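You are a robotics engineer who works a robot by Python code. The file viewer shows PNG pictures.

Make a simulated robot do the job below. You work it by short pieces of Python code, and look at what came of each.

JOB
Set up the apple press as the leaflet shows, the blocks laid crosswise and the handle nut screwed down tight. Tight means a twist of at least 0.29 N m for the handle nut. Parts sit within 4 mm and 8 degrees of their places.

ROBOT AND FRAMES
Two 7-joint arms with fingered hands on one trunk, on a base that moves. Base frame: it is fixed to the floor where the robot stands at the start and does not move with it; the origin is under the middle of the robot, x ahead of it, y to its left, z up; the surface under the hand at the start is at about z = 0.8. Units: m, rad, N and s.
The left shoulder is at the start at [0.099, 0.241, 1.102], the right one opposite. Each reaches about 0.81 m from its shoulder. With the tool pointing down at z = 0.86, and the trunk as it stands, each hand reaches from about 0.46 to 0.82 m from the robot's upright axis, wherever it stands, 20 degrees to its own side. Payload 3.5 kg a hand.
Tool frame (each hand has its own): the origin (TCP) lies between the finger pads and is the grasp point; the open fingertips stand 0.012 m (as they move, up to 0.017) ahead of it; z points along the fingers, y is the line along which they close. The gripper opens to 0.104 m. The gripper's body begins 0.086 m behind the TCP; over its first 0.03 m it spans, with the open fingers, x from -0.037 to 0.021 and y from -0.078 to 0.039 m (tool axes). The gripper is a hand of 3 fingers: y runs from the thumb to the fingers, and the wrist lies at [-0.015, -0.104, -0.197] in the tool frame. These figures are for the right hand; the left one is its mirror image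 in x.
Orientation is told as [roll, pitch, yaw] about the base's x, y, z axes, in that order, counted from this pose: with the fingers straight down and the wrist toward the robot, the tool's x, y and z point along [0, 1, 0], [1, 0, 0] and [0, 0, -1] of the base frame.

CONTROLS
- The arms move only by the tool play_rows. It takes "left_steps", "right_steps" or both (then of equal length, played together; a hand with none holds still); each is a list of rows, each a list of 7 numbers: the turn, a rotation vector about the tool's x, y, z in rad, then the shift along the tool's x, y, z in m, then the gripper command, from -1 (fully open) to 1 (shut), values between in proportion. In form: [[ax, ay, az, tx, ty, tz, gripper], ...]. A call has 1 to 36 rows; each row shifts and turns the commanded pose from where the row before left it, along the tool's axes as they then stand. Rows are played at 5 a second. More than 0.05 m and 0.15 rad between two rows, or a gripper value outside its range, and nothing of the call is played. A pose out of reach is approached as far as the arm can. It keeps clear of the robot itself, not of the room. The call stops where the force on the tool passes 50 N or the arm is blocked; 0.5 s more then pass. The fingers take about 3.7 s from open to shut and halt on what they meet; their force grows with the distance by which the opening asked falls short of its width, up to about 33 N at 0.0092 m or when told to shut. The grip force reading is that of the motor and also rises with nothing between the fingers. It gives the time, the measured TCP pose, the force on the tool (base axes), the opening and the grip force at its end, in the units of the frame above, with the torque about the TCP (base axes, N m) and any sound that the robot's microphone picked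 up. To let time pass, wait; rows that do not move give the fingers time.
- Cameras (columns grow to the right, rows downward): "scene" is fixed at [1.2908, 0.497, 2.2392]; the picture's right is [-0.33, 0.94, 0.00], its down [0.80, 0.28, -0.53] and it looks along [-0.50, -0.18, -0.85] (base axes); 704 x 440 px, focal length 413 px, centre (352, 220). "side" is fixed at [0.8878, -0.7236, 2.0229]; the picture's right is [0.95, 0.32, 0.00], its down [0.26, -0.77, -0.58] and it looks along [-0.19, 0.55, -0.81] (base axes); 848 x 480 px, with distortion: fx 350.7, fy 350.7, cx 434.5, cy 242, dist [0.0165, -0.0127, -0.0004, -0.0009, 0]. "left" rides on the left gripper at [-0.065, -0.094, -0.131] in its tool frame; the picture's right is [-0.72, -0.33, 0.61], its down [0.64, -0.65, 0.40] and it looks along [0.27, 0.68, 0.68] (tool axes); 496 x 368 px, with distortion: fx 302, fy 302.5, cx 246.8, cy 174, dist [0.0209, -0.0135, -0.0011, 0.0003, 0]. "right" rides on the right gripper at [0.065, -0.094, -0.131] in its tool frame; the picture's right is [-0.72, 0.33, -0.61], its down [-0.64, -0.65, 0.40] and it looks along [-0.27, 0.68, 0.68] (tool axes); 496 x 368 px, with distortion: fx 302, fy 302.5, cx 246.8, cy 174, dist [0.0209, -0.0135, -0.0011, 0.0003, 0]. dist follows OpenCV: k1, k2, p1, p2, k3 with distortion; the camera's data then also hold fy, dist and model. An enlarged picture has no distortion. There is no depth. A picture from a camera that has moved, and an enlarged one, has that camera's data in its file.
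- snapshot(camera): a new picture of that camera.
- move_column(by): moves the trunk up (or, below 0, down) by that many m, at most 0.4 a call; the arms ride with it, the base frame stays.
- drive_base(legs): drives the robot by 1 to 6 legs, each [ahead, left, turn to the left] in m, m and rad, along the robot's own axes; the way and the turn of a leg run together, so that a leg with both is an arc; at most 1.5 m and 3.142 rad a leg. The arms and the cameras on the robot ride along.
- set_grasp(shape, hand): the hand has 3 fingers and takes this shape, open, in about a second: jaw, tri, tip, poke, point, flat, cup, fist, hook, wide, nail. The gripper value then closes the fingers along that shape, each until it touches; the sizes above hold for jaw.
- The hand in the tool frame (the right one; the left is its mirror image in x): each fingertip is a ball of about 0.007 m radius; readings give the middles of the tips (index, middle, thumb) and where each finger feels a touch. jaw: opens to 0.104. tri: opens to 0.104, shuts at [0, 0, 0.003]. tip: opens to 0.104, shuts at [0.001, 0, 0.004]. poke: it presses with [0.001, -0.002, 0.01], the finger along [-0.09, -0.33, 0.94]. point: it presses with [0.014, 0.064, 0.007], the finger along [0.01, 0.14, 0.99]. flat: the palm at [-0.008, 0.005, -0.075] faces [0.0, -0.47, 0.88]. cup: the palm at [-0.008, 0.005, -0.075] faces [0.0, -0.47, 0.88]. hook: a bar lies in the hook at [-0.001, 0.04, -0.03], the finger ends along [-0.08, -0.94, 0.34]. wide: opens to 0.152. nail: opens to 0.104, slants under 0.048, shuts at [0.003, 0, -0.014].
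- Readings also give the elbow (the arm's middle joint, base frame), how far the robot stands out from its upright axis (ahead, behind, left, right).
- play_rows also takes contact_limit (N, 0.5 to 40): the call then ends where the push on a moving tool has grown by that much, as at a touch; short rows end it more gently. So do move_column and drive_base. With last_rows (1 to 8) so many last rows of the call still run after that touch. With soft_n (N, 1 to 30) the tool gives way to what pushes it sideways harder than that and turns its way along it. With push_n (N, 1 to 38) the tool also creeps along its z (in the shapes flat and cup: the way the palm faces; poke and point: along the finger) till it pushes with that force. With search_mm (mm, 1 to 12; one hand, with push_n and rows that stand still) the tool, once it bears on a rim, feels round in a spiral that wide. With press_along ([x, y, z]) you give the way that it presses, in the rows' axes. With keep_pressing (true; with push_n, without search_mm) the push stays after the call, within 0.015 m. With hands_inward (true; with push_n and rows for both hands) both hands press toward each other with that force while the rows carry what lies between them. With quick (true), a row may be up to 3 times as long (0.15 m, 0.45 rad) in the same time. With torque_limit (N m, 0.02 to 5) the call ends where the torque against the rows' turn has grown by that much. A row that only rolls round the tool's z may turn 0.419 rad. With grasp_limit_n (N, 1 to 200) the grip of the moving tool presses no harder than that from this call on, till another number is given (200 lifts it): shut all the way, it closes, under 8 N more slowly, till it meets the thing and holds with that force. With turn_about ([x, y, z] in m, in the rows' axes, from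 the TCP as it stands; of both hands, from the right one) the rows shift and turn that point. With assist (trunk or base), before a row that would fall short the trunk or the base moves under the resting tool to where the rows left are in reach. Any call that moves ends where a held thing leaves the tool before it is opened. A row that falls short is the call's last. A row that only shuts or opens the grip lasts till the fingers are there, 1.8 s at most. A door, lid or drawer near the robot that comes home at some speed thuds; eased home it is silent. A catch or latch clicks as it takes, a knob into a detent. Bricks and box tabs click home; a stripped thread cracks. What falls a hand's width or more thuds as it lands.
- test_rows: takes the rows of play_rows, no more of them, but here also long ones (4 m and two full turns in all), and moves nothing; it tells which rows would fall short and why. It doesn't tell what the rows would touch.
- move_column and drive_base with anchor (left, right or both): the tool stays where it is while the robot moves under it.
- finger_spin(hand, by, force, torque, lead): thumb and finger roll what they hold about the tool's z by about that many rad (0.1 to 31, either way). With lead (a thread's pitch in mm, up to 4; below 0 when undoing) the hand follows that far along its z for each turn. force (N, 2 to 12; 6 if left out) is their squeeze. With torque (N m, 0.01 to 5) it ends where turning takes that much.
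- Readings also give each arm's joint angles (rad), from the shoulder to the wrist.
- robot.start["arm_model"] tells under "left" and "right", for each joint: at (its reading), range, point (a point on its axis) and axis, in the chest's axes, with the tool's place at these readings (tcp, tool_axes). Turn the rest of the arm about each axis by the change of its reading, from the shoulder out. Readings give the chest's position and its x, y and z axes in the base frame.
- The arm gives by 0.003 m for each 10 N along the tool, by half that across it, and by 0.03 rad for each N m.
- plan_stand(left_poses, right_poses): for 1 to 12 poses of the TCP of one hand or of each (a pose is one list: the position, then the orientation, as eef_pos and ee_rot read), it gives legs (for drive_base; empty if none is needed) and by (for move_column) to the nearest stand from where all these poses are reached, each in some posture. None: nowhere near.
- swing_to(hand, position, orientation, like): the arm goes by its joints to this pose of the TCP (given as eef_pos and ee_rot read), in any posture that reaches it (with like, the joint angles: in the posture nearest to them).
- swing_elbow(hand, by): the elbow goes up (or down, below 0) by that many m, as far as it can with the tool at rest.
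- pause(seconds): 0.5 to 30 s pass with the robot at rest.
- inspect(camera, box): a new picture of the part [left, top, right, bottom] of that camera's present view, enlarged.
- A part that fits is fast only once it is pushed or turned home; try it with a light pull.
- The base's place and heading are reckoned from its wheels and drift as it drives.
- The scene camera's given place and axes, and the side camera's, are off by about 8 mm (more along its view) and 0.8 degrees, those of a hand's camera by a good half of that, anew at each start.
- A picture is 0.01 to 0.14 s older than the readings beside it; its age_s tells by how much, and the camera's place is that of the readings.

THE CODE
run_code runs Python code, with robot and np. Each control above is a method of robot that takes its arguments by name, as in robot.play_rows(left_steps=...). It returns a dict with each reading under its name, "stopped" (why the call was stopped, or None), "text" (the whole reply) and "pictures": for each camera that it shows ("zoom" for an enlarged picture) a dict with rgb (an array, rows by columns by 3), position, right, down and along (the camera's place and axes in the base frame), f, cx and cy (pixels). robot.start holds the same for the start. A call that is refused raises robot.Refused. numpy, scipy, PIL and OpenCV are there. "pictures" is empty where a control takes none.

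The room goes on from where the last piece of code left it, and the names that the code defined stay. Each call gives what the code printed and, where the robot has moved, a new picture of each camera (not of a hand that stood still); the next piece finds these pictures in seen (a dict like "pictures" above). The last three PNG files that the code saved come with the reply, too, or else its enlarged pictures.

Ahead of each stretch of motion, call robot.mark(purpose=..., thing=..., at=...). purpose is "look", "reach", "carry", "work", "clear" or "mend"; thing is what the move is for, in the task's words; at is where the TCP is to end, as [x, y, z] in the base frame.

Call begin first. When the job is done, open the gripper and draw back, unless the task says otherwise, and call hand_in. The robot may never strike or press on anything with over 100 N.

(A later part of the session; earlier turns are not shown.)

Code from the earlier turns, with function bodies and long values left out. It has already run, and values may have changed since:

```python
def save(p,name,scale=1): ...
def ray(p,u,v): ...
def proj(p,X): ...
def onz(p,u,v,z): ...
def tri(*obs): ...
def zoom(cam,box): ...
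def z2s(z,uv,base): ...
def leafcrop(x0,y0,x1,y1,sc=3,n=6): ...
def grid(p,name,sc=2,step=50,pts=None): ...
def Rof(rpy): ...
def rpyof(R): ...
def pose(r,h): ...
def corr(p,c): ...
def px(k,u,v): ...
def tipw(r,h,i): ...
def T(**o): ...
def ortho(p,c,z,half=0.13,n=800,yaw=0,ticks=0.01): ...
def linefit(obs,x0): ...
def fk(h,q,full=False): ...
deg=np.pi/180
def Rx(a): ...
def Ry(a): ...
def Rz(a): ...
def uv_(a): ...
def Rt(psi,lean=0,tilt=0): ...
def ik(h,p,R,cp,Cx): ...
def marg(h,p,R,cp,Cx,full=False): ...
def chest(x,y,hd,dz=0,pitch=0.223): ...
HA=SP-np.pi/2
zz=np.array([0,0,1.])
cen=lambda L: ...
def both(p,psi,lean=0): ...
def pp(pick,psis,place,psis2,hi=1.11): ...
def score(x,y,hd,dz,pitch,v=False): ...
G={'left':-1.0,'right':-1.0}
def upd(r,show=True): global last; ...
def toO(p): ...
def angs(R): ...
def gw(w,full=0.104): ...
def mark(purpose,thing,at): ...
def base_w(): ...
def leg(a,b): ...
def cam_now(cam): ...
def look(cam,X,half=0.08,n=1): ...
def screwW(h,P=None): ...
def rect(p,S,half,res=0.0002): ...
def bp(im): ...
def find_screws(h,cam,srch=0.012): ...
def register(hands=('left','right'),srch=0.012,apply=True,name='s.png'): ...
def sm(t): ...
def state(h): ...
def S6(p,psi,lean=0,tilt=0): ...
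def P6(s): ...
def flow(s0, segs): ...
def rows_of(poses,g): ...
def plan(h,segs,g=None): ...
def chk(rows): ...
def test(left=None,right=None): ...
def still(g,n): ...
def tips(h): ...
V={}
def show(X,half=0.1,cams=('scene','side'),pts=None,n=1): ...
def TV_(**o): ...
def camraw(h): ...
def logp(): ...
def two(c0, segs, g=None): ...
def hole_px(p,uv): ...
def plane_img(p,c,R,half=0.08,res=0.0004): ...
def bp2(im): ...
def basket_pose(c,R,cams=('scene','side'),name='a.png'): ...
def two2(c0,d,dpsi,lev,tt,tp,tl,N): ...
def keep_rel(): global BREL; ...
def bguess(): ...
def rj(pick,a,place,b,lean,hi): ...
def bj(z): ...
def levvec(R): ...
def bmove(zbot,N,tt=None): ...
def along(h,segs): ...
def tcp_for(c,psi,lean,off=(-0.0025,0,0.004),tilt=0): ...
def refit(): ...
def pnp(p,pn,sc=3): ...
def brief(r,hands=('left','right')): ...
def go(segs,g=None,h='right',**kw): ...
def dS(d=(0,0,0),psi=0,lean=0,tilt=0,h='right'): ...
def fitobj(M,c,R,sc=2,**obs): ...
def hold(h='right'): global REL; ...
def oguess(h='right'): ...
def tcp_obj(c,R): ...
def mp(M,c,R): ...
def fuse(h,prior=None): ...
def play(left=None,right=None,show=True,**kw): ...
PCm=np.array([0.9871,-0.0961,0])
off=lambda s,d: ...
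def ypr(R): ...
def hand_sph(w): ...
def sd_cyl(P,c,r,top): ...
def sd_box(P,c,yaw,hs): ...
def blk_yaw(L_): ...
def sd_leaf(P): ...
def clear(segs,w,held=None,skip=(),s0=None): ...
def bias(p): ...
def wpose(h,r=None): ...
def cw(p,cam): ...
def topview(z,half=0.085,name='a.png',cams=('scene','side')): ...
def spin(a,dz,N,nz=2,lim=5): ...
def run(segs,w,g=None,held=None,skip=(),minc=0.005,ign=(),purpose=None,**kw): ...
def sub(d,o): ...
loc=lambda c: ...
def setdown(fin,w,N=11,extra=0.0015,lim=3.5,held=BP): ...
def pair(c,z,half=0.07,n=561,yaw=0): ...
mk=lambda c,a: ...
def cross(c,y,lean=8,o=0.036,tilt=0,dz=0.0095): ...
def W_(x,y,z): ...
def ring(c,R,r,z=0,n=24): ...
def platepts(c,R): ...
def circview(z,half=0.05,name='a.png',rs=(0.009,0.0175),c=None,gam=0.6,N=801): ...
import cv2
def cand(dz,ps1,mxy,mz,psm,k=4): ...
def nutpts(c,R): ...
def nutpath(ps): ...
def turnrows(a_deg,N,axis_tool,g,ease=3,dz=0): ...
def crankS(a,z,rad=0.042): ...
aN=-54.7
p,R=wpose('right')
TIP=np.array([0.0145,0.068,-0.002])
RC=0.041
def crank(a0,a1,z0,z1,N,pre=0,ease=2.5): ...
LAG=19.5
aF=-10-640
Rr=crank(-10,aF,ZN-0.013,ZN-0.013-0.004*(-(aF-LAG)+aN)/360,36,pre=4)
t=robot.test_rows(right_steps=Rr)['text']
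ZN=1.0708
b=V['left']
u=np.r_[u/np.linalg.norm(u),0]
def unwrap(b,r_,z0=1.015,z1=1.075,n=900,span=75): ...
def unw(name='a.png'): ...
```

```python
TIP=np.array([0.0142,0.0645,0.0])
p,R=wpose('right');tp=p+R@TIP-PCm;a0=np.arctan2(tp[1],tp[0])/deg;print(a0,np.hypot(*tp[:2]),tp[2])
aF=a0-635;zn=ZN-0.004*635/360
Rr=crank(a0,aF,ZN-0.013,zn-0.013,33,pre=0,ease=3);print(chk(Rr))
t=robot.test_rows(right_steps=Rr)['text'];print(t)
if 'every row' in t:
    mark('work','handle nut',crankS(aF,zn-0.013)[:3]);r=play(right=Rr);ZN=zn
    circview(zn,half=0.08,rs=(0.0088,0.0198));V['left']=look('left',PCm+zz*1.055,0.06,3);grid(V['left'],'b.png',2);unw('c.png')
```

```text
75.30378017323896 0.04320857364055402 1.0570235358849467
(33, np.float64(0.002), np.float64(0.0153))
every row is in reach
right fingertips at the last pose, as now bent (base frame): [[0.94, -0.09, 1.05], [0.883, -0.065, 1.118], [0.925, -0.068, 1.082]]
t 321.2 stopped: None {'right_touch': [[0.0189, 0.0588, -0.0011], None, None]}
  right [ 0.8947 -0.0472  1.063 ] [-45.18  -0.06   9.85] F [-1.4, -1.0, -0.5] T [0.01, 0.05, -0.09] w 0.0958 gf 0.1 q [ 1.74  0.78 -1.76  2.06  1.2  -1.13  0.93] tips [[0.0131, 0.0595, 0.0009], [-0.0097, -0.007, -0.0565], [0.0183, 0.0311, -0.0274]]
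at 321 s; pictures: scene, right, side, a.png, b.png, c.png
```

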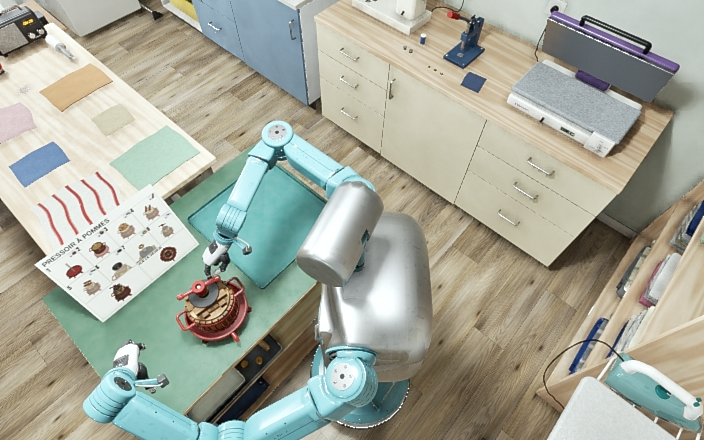

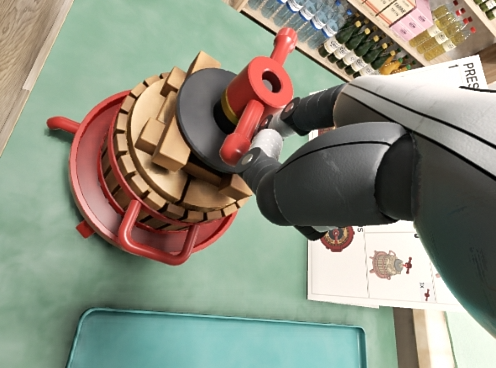

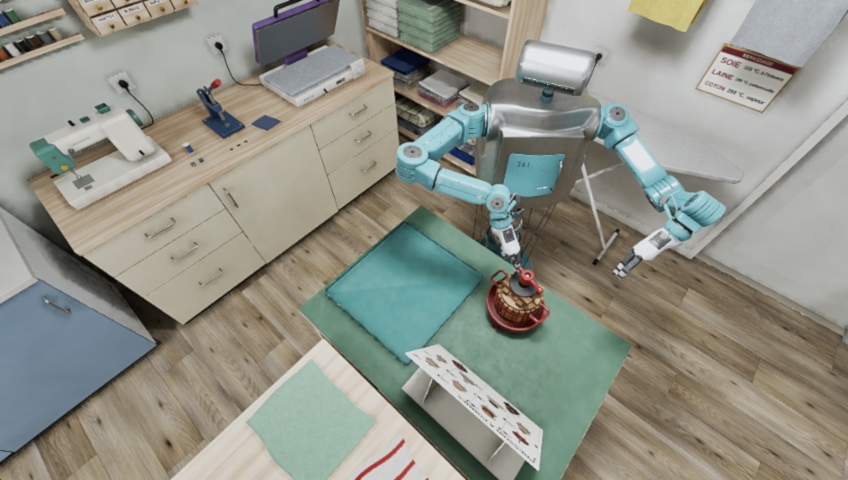

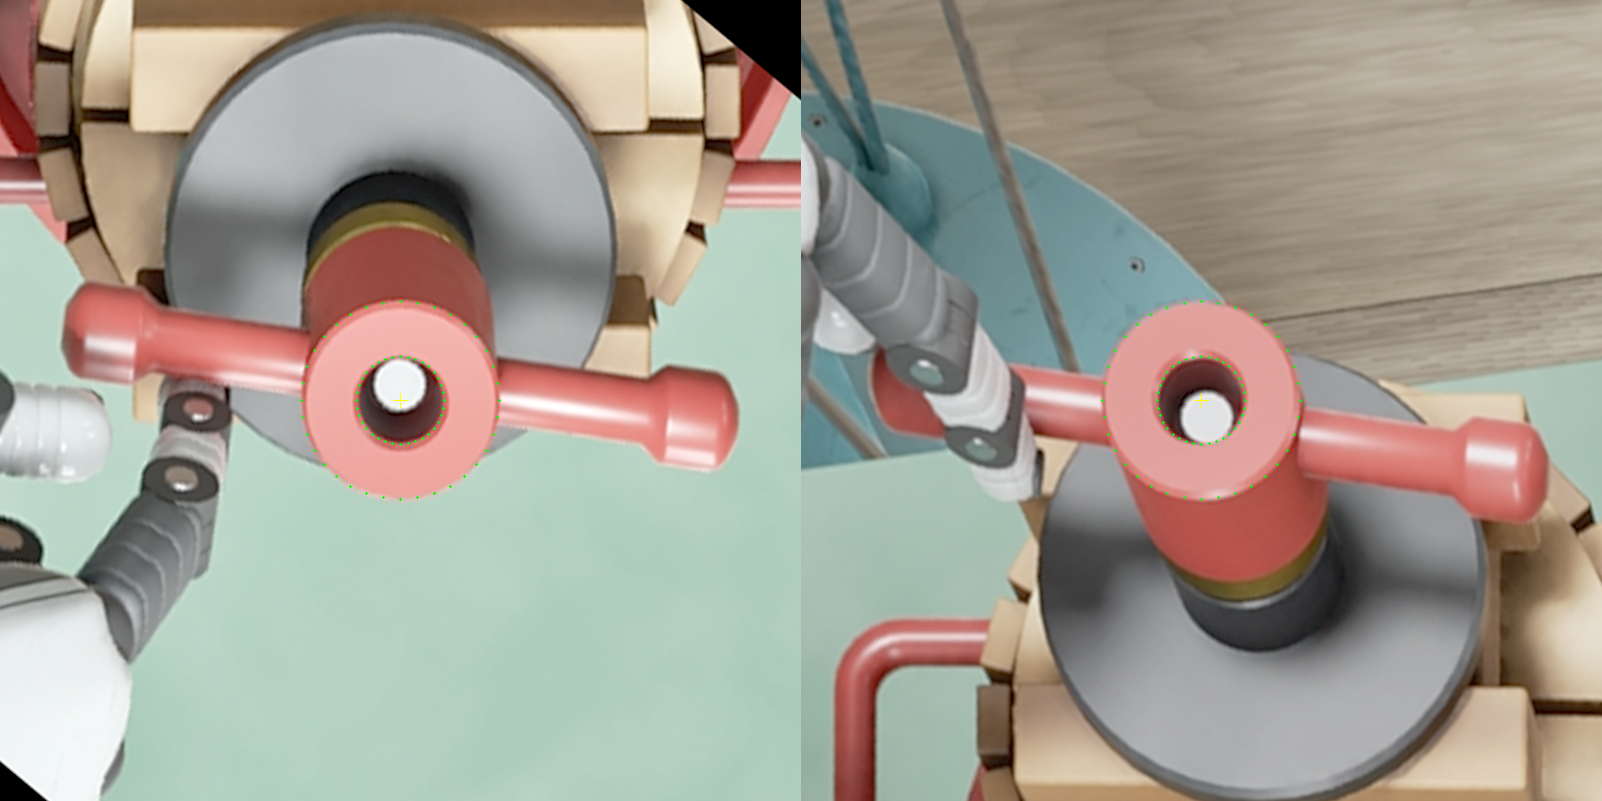

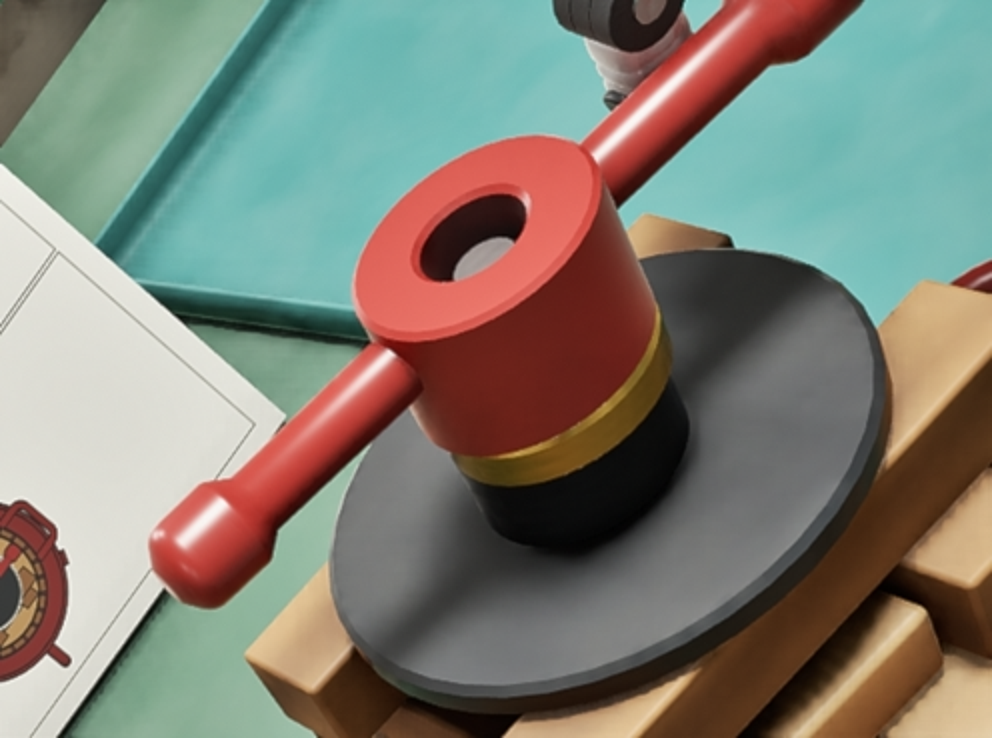

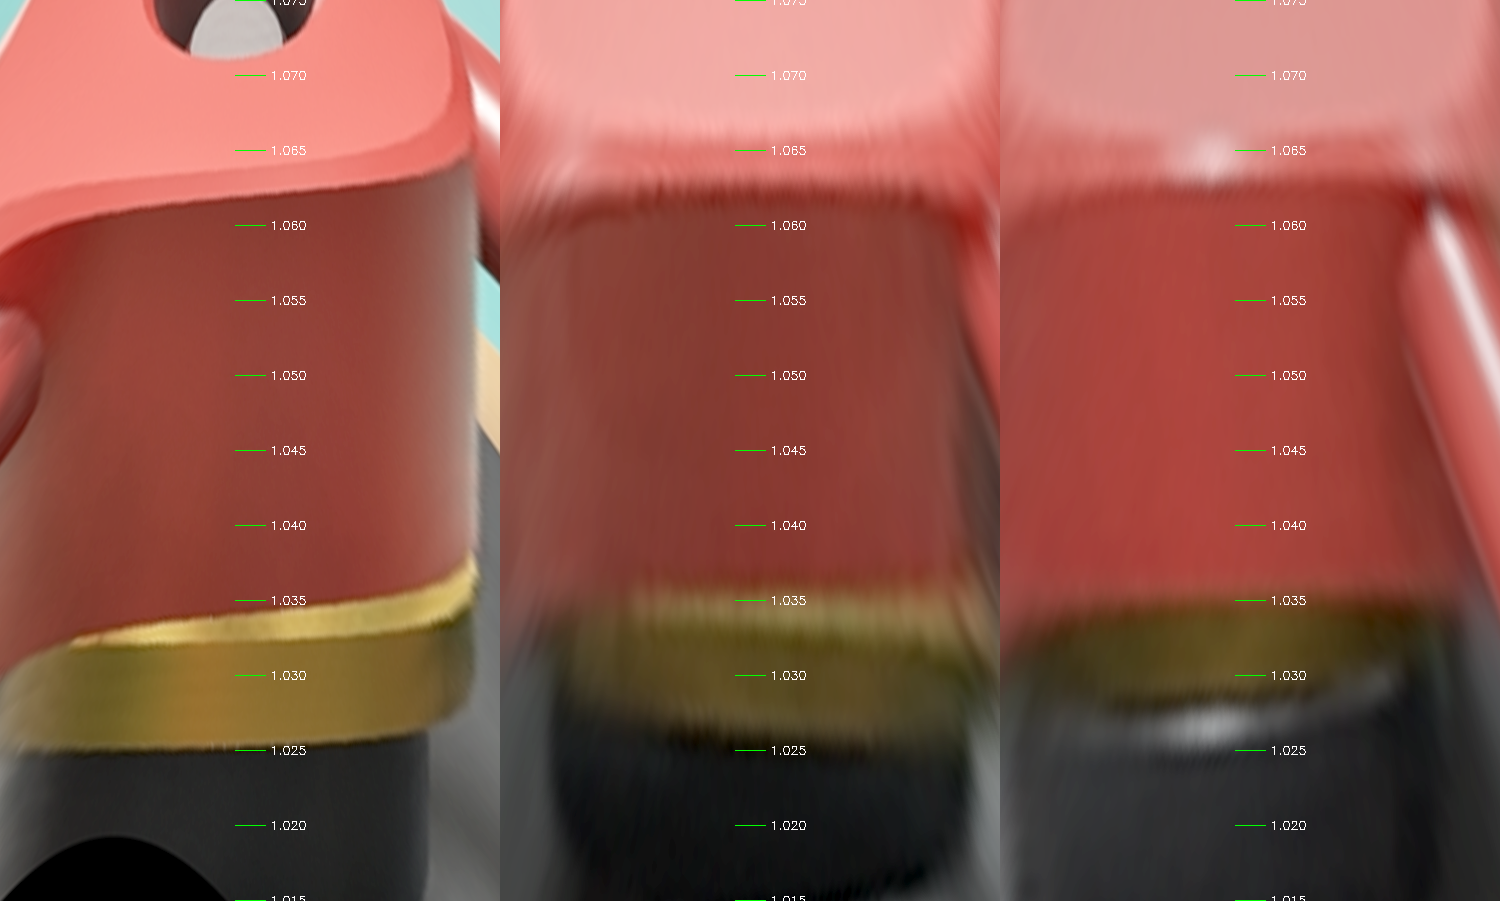

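```python
aN=-37.9;ZN=1.0637
gT=S6(tcp_for(PCm+zz*(ZN-0.013),19,0,(-0.003,-0.001,0.004)),19,0);hT=off(gT,zz*0.04)
s=state('right');up=off(s,np.array([-0.003,-0.004,0]));up[2]=hT[2]
segs=[(up,0,5),(hT,2,15)]
Rr=plan('right',segs);t=robot.test_rows(right_steps=Rr)['text'];print(chk(Rr),t)
print([round(float((lambda q:q[0]+q[1]@TIP)(P6(x))[2]-ZN),3) for x in flow(s,segs)])
if 'every row' in t and chk(Rr)[1]<0.15:
    mark('reach','handle nut',gT[:3]);r=play(right=Rr)
    r=robot.set_grasp(shape='jaw',hand='right');upd(r,False);G['right']=-1.0;fuse('right');fuse('left');print(r['t'],r['right_fingertips'],state('right'))
```

```text
(15, np.float64(0.131), np.float64(0.012)) every row is in reach
right fingertips at the last pose, as now bent (base frame): [[1.034, -0.069, 1.091], [0.977, -0.114, 1.149], [1.004, -0.075, 1.119]]
[-0.012, -0.008, -0.001, 0.009, 0.017, 0.021, 0.022, 0.024, 0.025, 0.026, 0.027, 0.028, 0.029, 0.03, 0.031, 0.031]
t 324.6 stopped: None {}
  right [ 0.9865 -0.093   1.0945] [19.26  0.17  0.17] F [-0.1, 0.9, -0.2] T [-0.02, -0.01, -0.01] w 0.0958 gf 0.1 q [ 1.59  0.47 -1.48  1.32  1.97 -1.16 -0.82] tips [[0.0141, 0.0618, -0.0016], [-0.0097, -0.007, -0.0565], [0.0183, 0.0311, -0.0274]]
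325.5 [[0.0058, 0.0592, 0.0028], [-0.0102, 0.0551, 0.0044], [0.0013, -0.0561, 0.0027]] [ 0.9867 -0.0928  1.0943  0.3352  0.001   0.005 ]
at 326 s; pictures: scene, right, side
```

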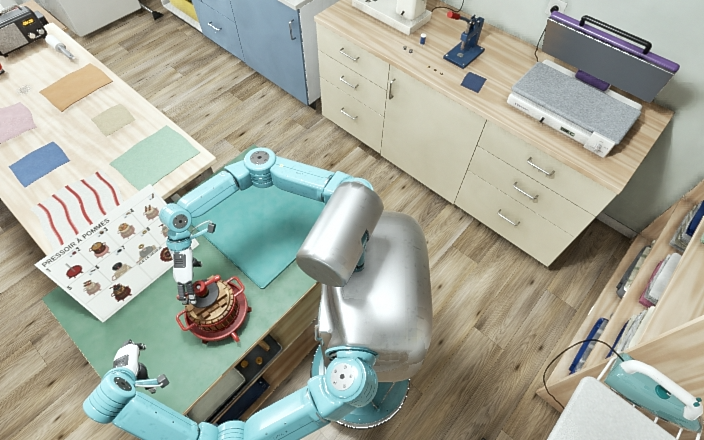

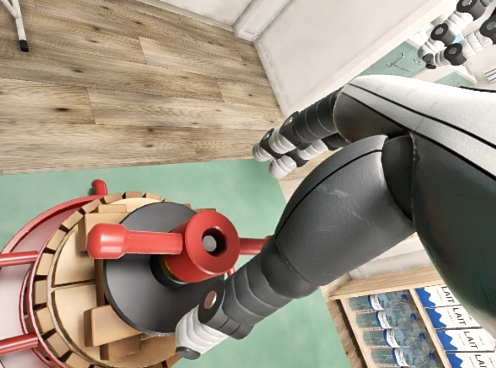

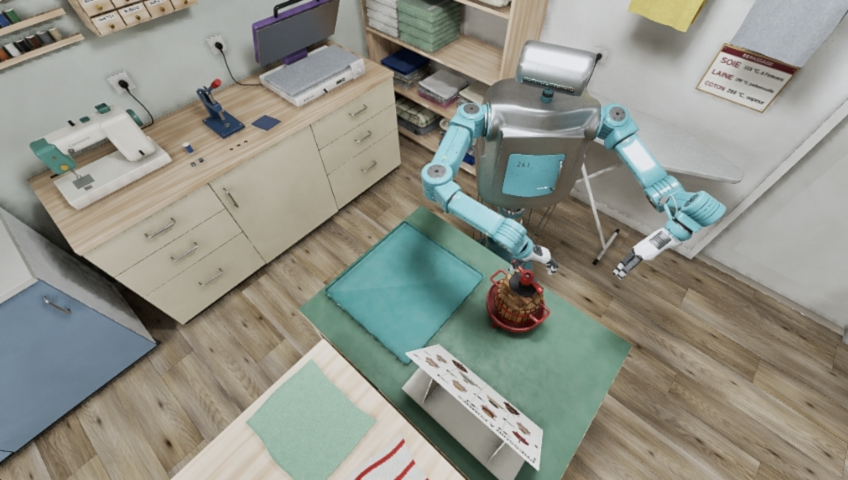

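```python
circview(ZN,half=0.08,rs=(0.0088,0.0198))
register(('right',),apply=False,name=None)
c=PCm+zz*ZN
V['right']=look('right',c,0.08,2);grid(V['right'],'b.png',2,pts=nutpts(c,Rz(aN*deg)))
clear([(off(gT,zz*0.02),0,4),(gT,2,10)],[0.104,0.08,0.054]);clear([(gT,0,2)],0.03,s0=gT)
```

```text
right {'scene': 2} seen minus reckoned (mm) [ 0.9 -1.2  0.6]
{'hand-spindle': (17.6, 7.2), 'hand-hub': (23.3, 10.0), 'hand-washer': (15.6, 10.0), 'hand-nutsweep': (5.6, 5.6), 'hand-arms': (9.0, 5.3)}
{'hand-spindle': (5.7, 0.0), 'hand-hub': (19.4, 0.0), 'hand-washer': (11.3, 0.0), 'hand-nutsweep': (-6.3, 0.0), 'hand-arms': (-1.1, 0.0)}
at 326 s; pictures: a.png, b.png
```

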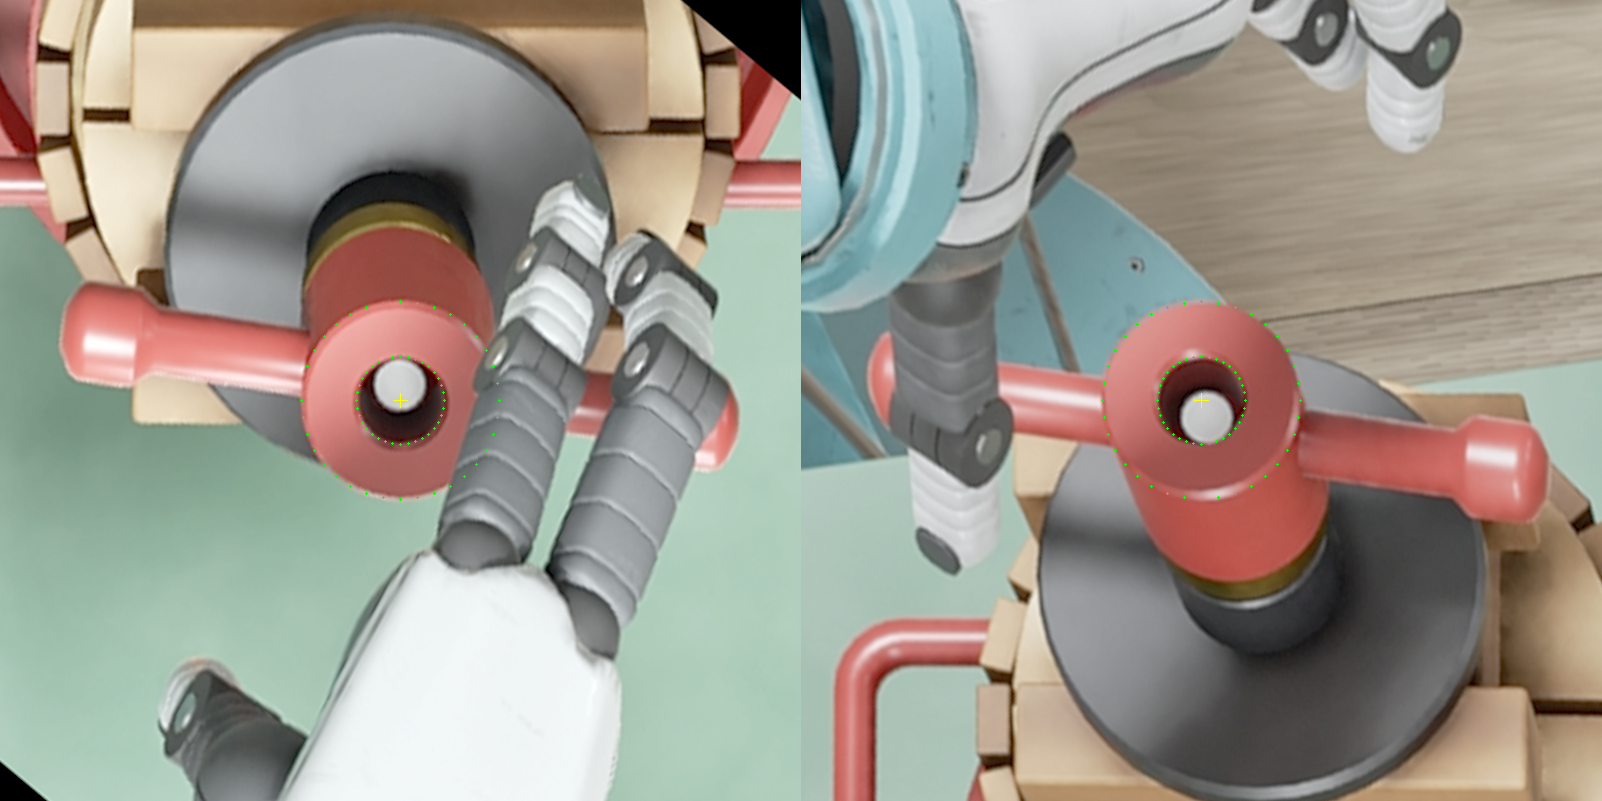

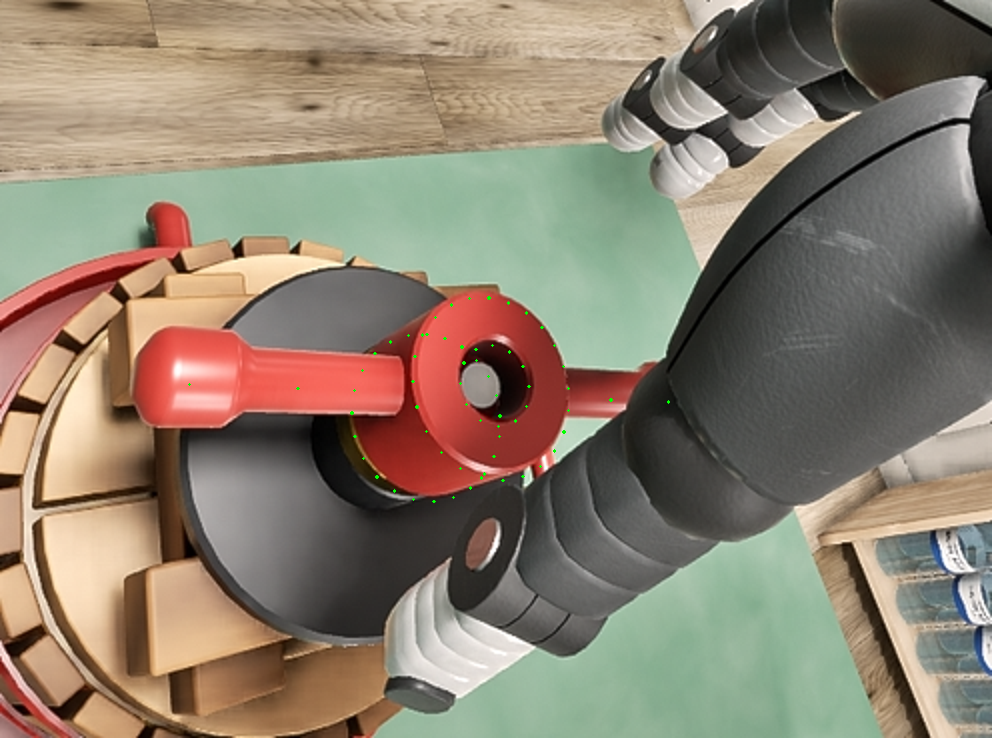

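```python
gT=S6(tcp_for(PCm+zz*(ZN-0.013),20,0,(-0.004,-0.0006,0.004)),20,0)
r=run([(off(gT,zz*0.02),0,4),(gT,2,10)],[0.104,0.054],g=gw(0.054),minc=0.004,contact_limit=4)
if r and r['stopped'] is None:
    r=play(right=still(1,3),grasp_limit_n=25)
Lref=look('left',PCm+zz*1.0,0.1,3);grid(Lref,'a.png',2)
```

```text
{'hand-spindle': (18.1, 7.2), 'hand-hub': (23.5, 10.0), 'hand-washer': (15.9, 10.0), 'hand-nutsweep': (6.1, 5.6), 'hand-arms': (9.6, 5.3)}
margin 0.82 (10, np.float64(0.005), np.float64(0.0076))
t 328.4 stopped: None {}
  right [ 0.9844 -0.0912  1.0533] [19.72  0.06 -0.17] F [-0.7, 0.1, -0.1] T [0.02, -0.05, 0.03] w 0.0538 gf 0.0 q [ 1.52  0.48 -1.52  1.32  1.95 -1.09 -0.87] tips [[0.0067, 0.0337, 0.0042], [-0.0104, 0.034, 0.0035], [-0.0007, -0.034, 0.0033]]
t 330.2 stopped: None {'left_mean force': [-0.1, 0.09, -0.07], 'right_mean force': [-0.27, 0.27, -0.01], 'right_touch': [[0.0052, 0.016, 0.0045], [-0.0101, 0.0183, 0.0037], [0.0006, -0.0189, 0.003]]}
  right [ 0.9842 -0.0911  1.0531] [19.72  0.06 -0.17] F [-0.8, 0.7, -0.2] T [0.01, -0.01, -0.05] w 0.0287 gf 24.9 q [ 1.52  0.48 -1.52  1.32  1.95 -1.09 -0.87] tips [[0.0068, 0.0206, 0.0041], [-0.0112, 0.0233, 0.004], [0.0018, -0.0241, 0.0033]]
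at 330 s; pictures: scene, right, side, a.png
```

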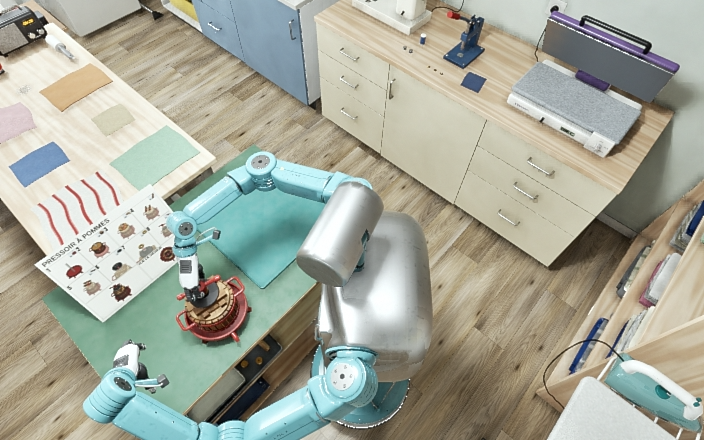

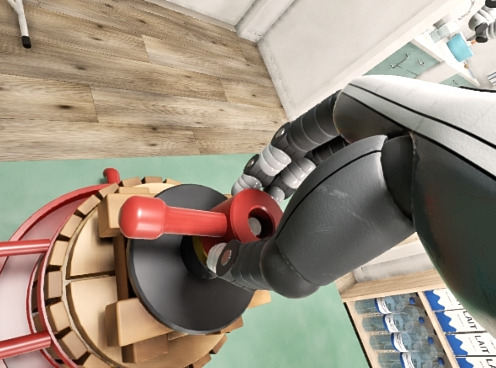

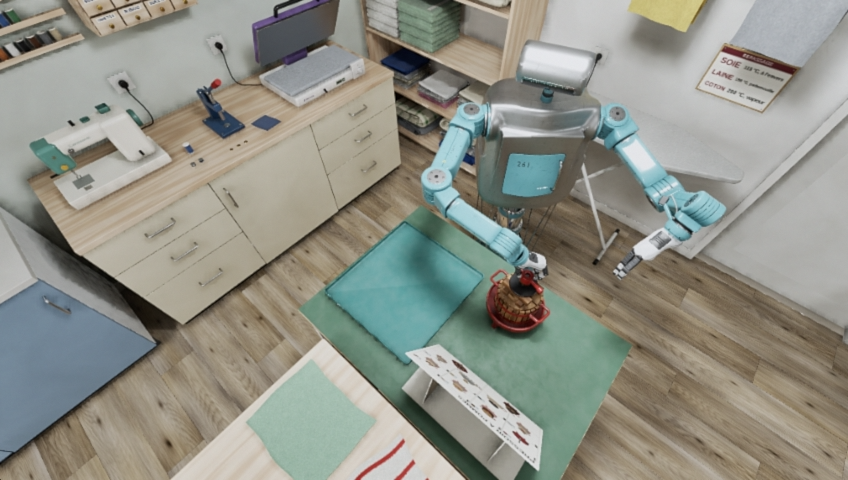

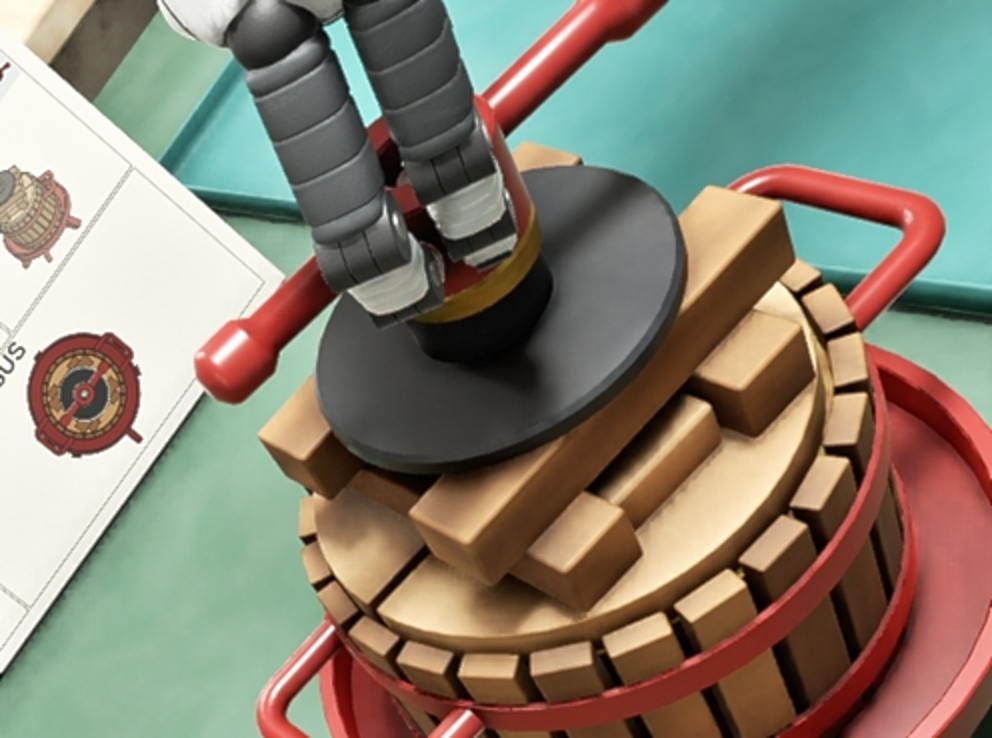

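```python
AX=(-0.004,-0.0003,0.004)
def nuttorque(r):
    p,R=wpose('right');F=np.array(r.get('right_mean force',r['right_contact_force']));T=np.array(r['right_ft_torque'])
    return float((T-np.cross(R@np.array(AX),F))[2])
mark('work','handle nut',state('right')[:3])
r=play(right=turnrows(-100,28,AX,1,ease=2,dz=-0.0011),torque_limit=0.22)
print(nuttorque(r),[l for l in r['text'].split('\n') if 'sound' in l or 'hear' in l])
V['left']=look('left',PCm+zz*1.0,0.1,3);grid(V['left'],'a.png',2)
circview(ZN-0.01,half=0.09,name='b.png',rs=(0.0605,))
```

```text
t 335.6 stopped: stopped in row 21 (right hand): the torque grew by the amount asked; the commanded pose is now the measured one {'right_touch': [[0.005, 0.0145, 0.0041], [-0.0103, 0.0178, 0.0039], [-0.0008, -0.0209, 0.0034]]}
  right [ 0.991  -0.0928  1.0522] [-54.36   0.    -0.4 ] F [-0.7, -0.1, 0.6] T [0.01, 0.01, 0.22] w 0.0276 gf 24.4 q [ 1.68  0.49 -1.77  1.81  0.95 -1.1   1.23] tips [[0.0062, 0.0194, 0.0039], [-0.0105, 0.023, 0.0043], [-0.0013, -0.023, 0.003]]
0.2211358564030848 []
at 336 s; pictures: scene, right, side, a.png, b.png
```

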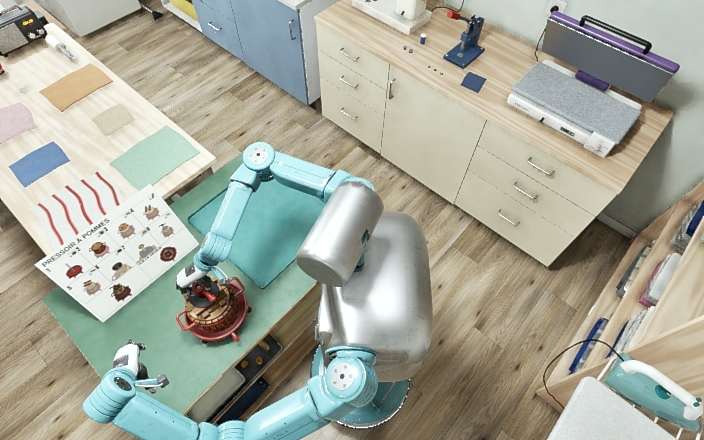

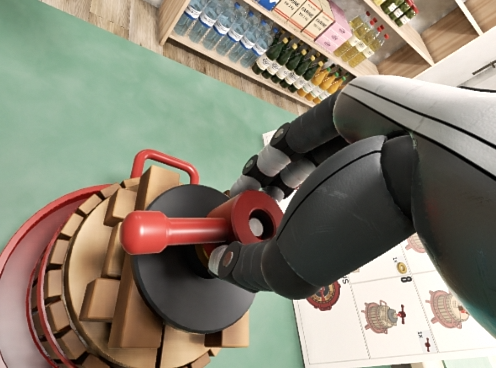

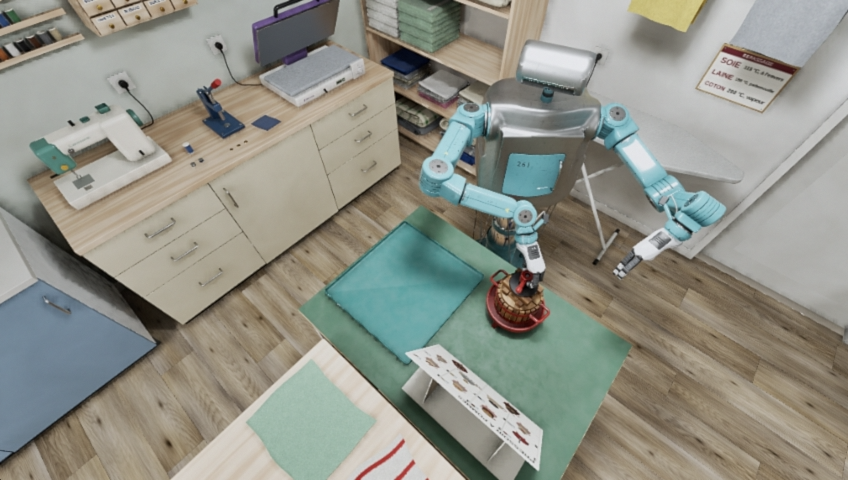

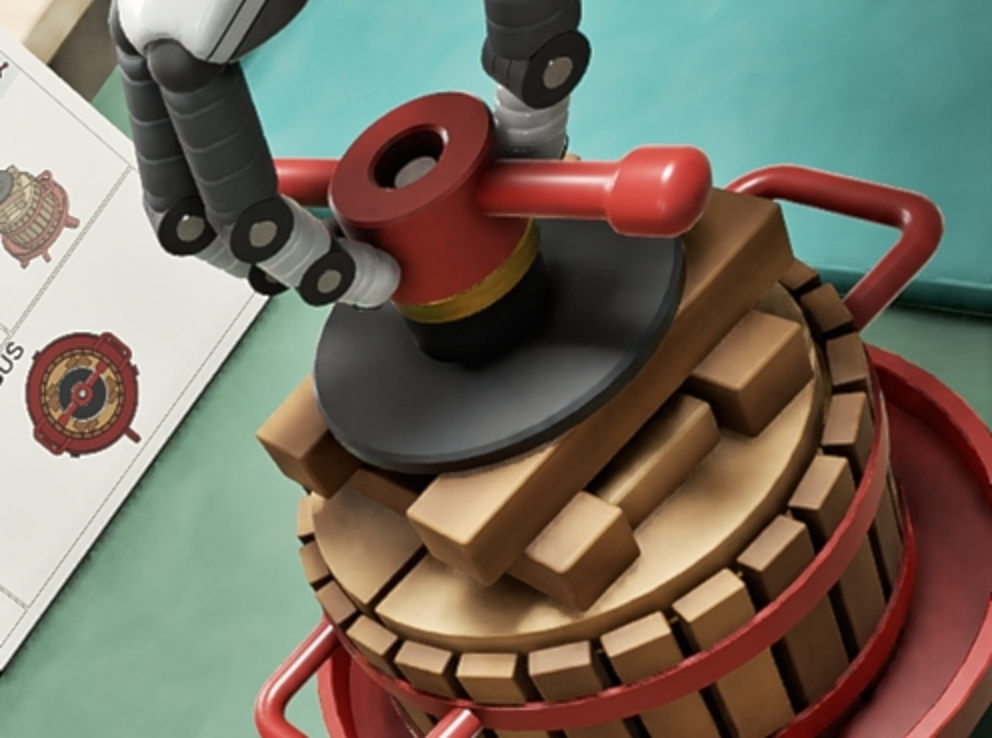

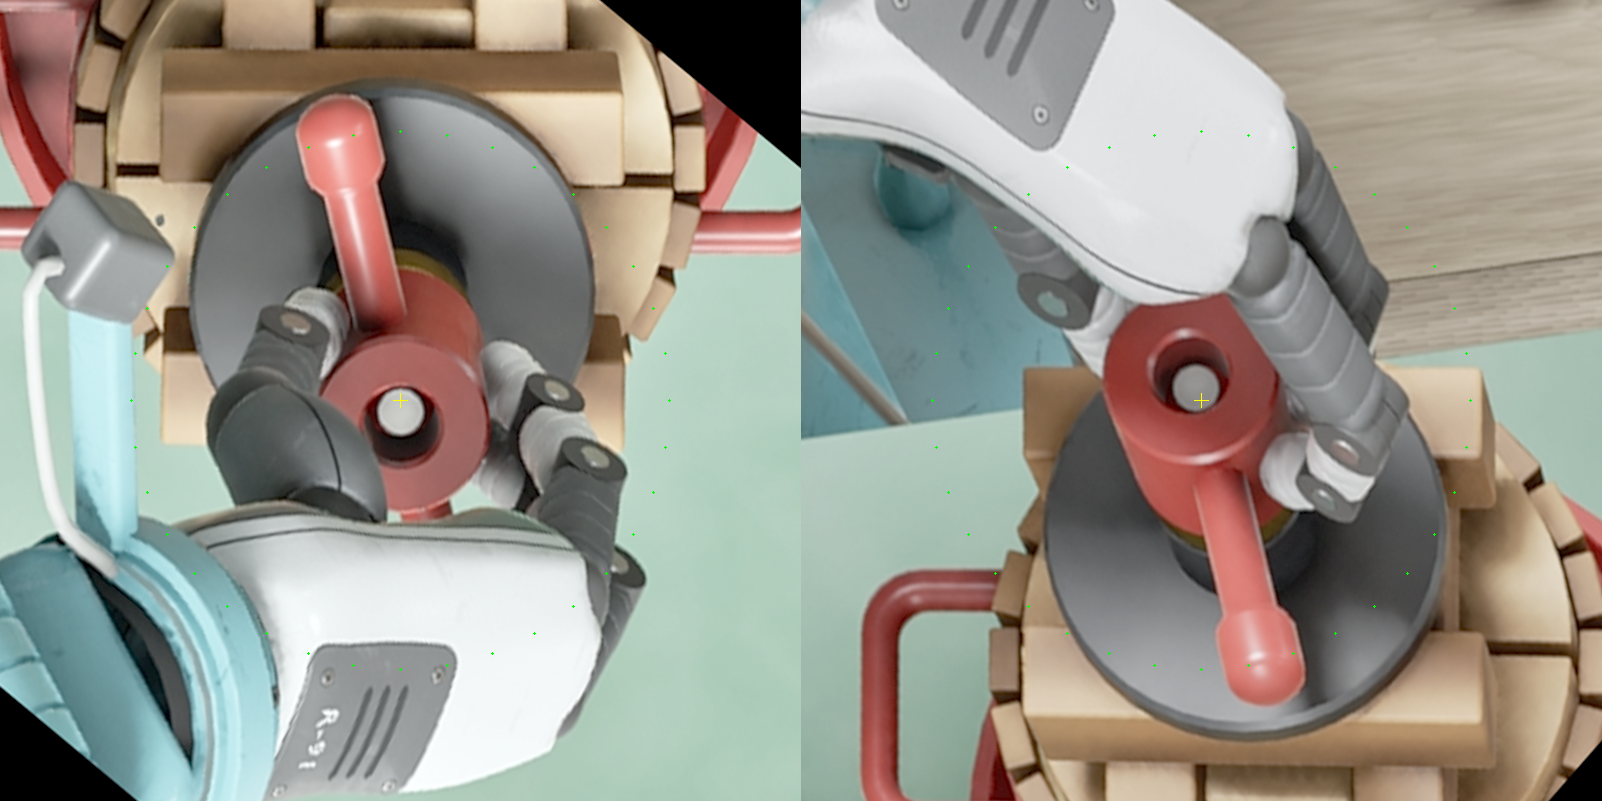

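```python
r=play(right=turnrows(-42,21,AX,1,ease=1.5,dz=-0.0004),torque_limit=0.19)
print(nuttorque(r));print(r['text'][:200]);print([k for k in r if 'sound' in k or 'hear' in k])
V['left']=look('left',PCm+zz*1.0,0.1,3);grid(V['left'],'a.png',2)
circview(ZN-0.01,half=0.09,name='b.png',rs=(0.0605,))
```

```text
t 338.0 stopped: stopped in row 7 (right hand): the torque grew by the amount asked; the commanded pose is now the measured one {'right_touch': [[0.0042, 0.0147, 0.0042], [-0.0117, 0.0187, 0.0037], [-0.0008, -0.0193, 0.004]]}
  right [ 0.9913 -0.0932  1.0522] [-64.73   0.    -0.34] F [-0.4, 0.0, -0.3] T [0.01, -0.01, 0.38] w 0.028 gf 24.8 q [ 1.67  0.44 -1.75  1.8   0.9  -1.24  1.42] tips [[0.0062, 0.0194, 0.0039], [-0.0123, 0.0227, 0.0038], [-0.0003, -0.0241, 0.003]]
0.38058315748648247
t: 338.0
left_eef_pos: [1.2409, -0.0536, 1.1787]
left_ee_rot: [-0.004, 0.004, -2.275]
left_contact_force: [-0.7, -0.2, -0.3]
left_ft_torque: [0.0, -0.01, 0.0]
left_grip_width: 0.0952
left_gripper_forc
[]
at 338 s; pictures: scene, right, side, a.png, b.png
```

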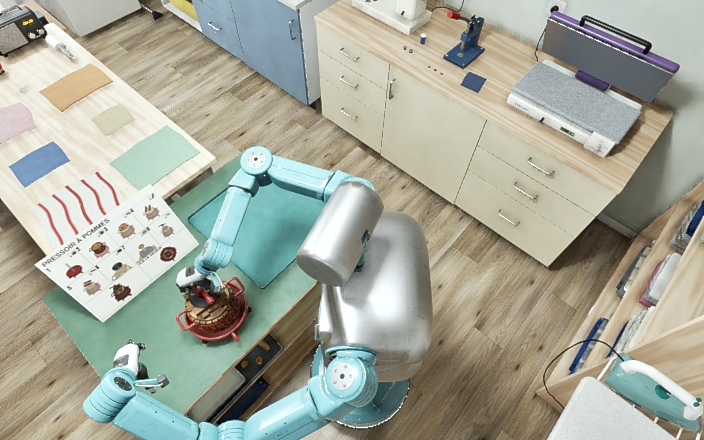

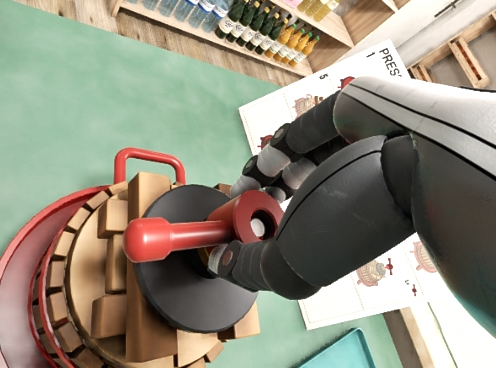

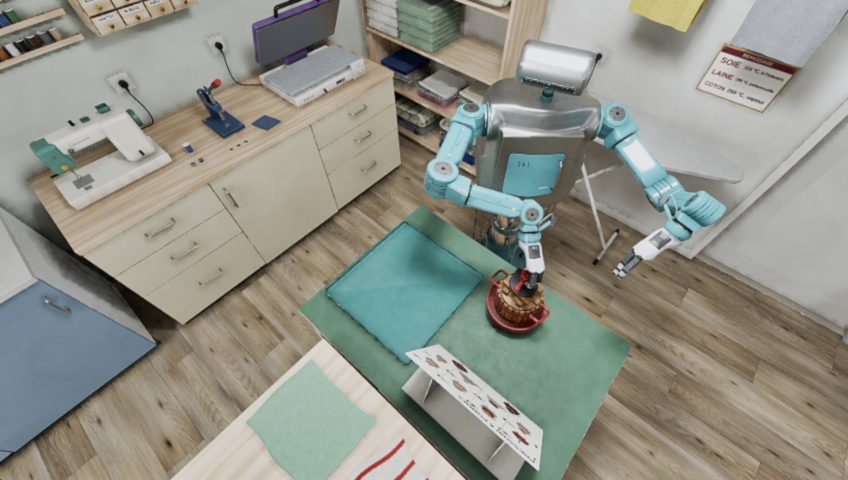

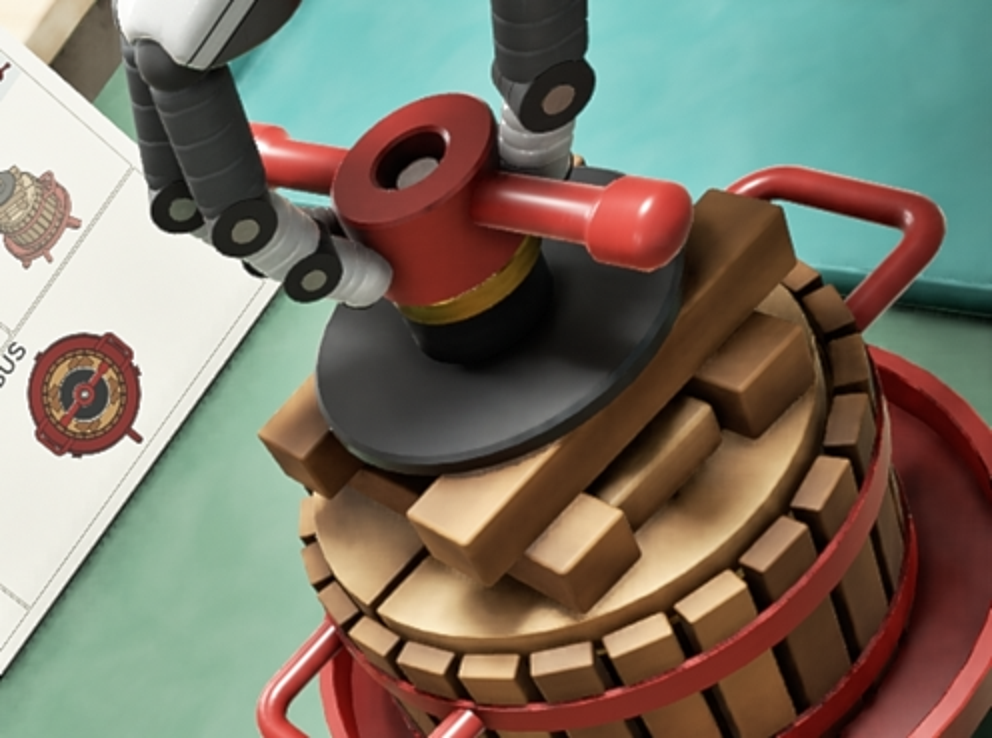

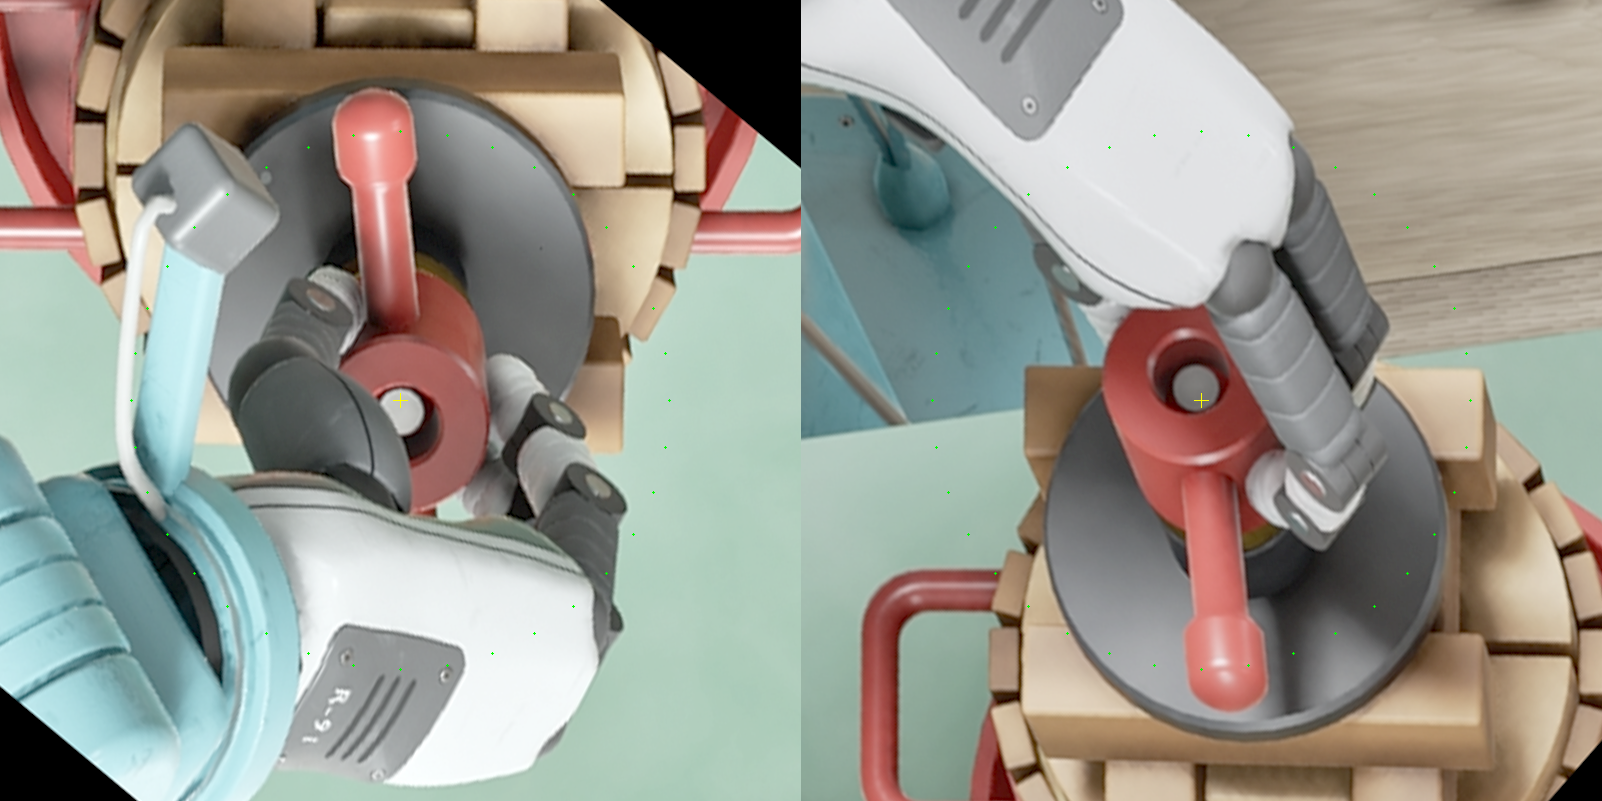

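```python
r=play(right=turnrows(-16,10,AX,1,ease=1.2,dz=-0.00015),torque_limit=0.2)
print(nuttorque(r));print([k for k in r if 'sound' in k or 'hear' in k])
V['left']=look('left',PCm+zz*1.0,0.1,3);grid(V['left'],'a.png',2)
circview(ZN-0.01,half=0.09,name='b.png',rs=(0.0605,))
```

```text
t 340.6 stopped: stopped in row 7 (right hand): the torque grew by the amount asked; the commanded pose is now the measured one {'right_touch': [[0.0051, 0.015, 0.0044], [-0.0116, 0.019, 0.0036], [0.0011, -0.0205, 0.0018]]}
  right [ 0.9932 -0.0935  1.052 ] [-74.13   0.17  -0.8 ] F [1.3, 0.4, -0.6] T [-0.07, -0.02, 0.44] w 0.0281 gf 25.2 q [ 1.65  0.39 -1.74  1.78  0.88 -1.37  1.57] tips [[0.0069, 0.0177, 0.0049], [-0.0117, 0.0239, 0.0037], [0.0002, -0.0236, 0.0018]]
0.44044798526909434
[]
at 341 s; pictures: scene, right, side, a.png, b.png
```

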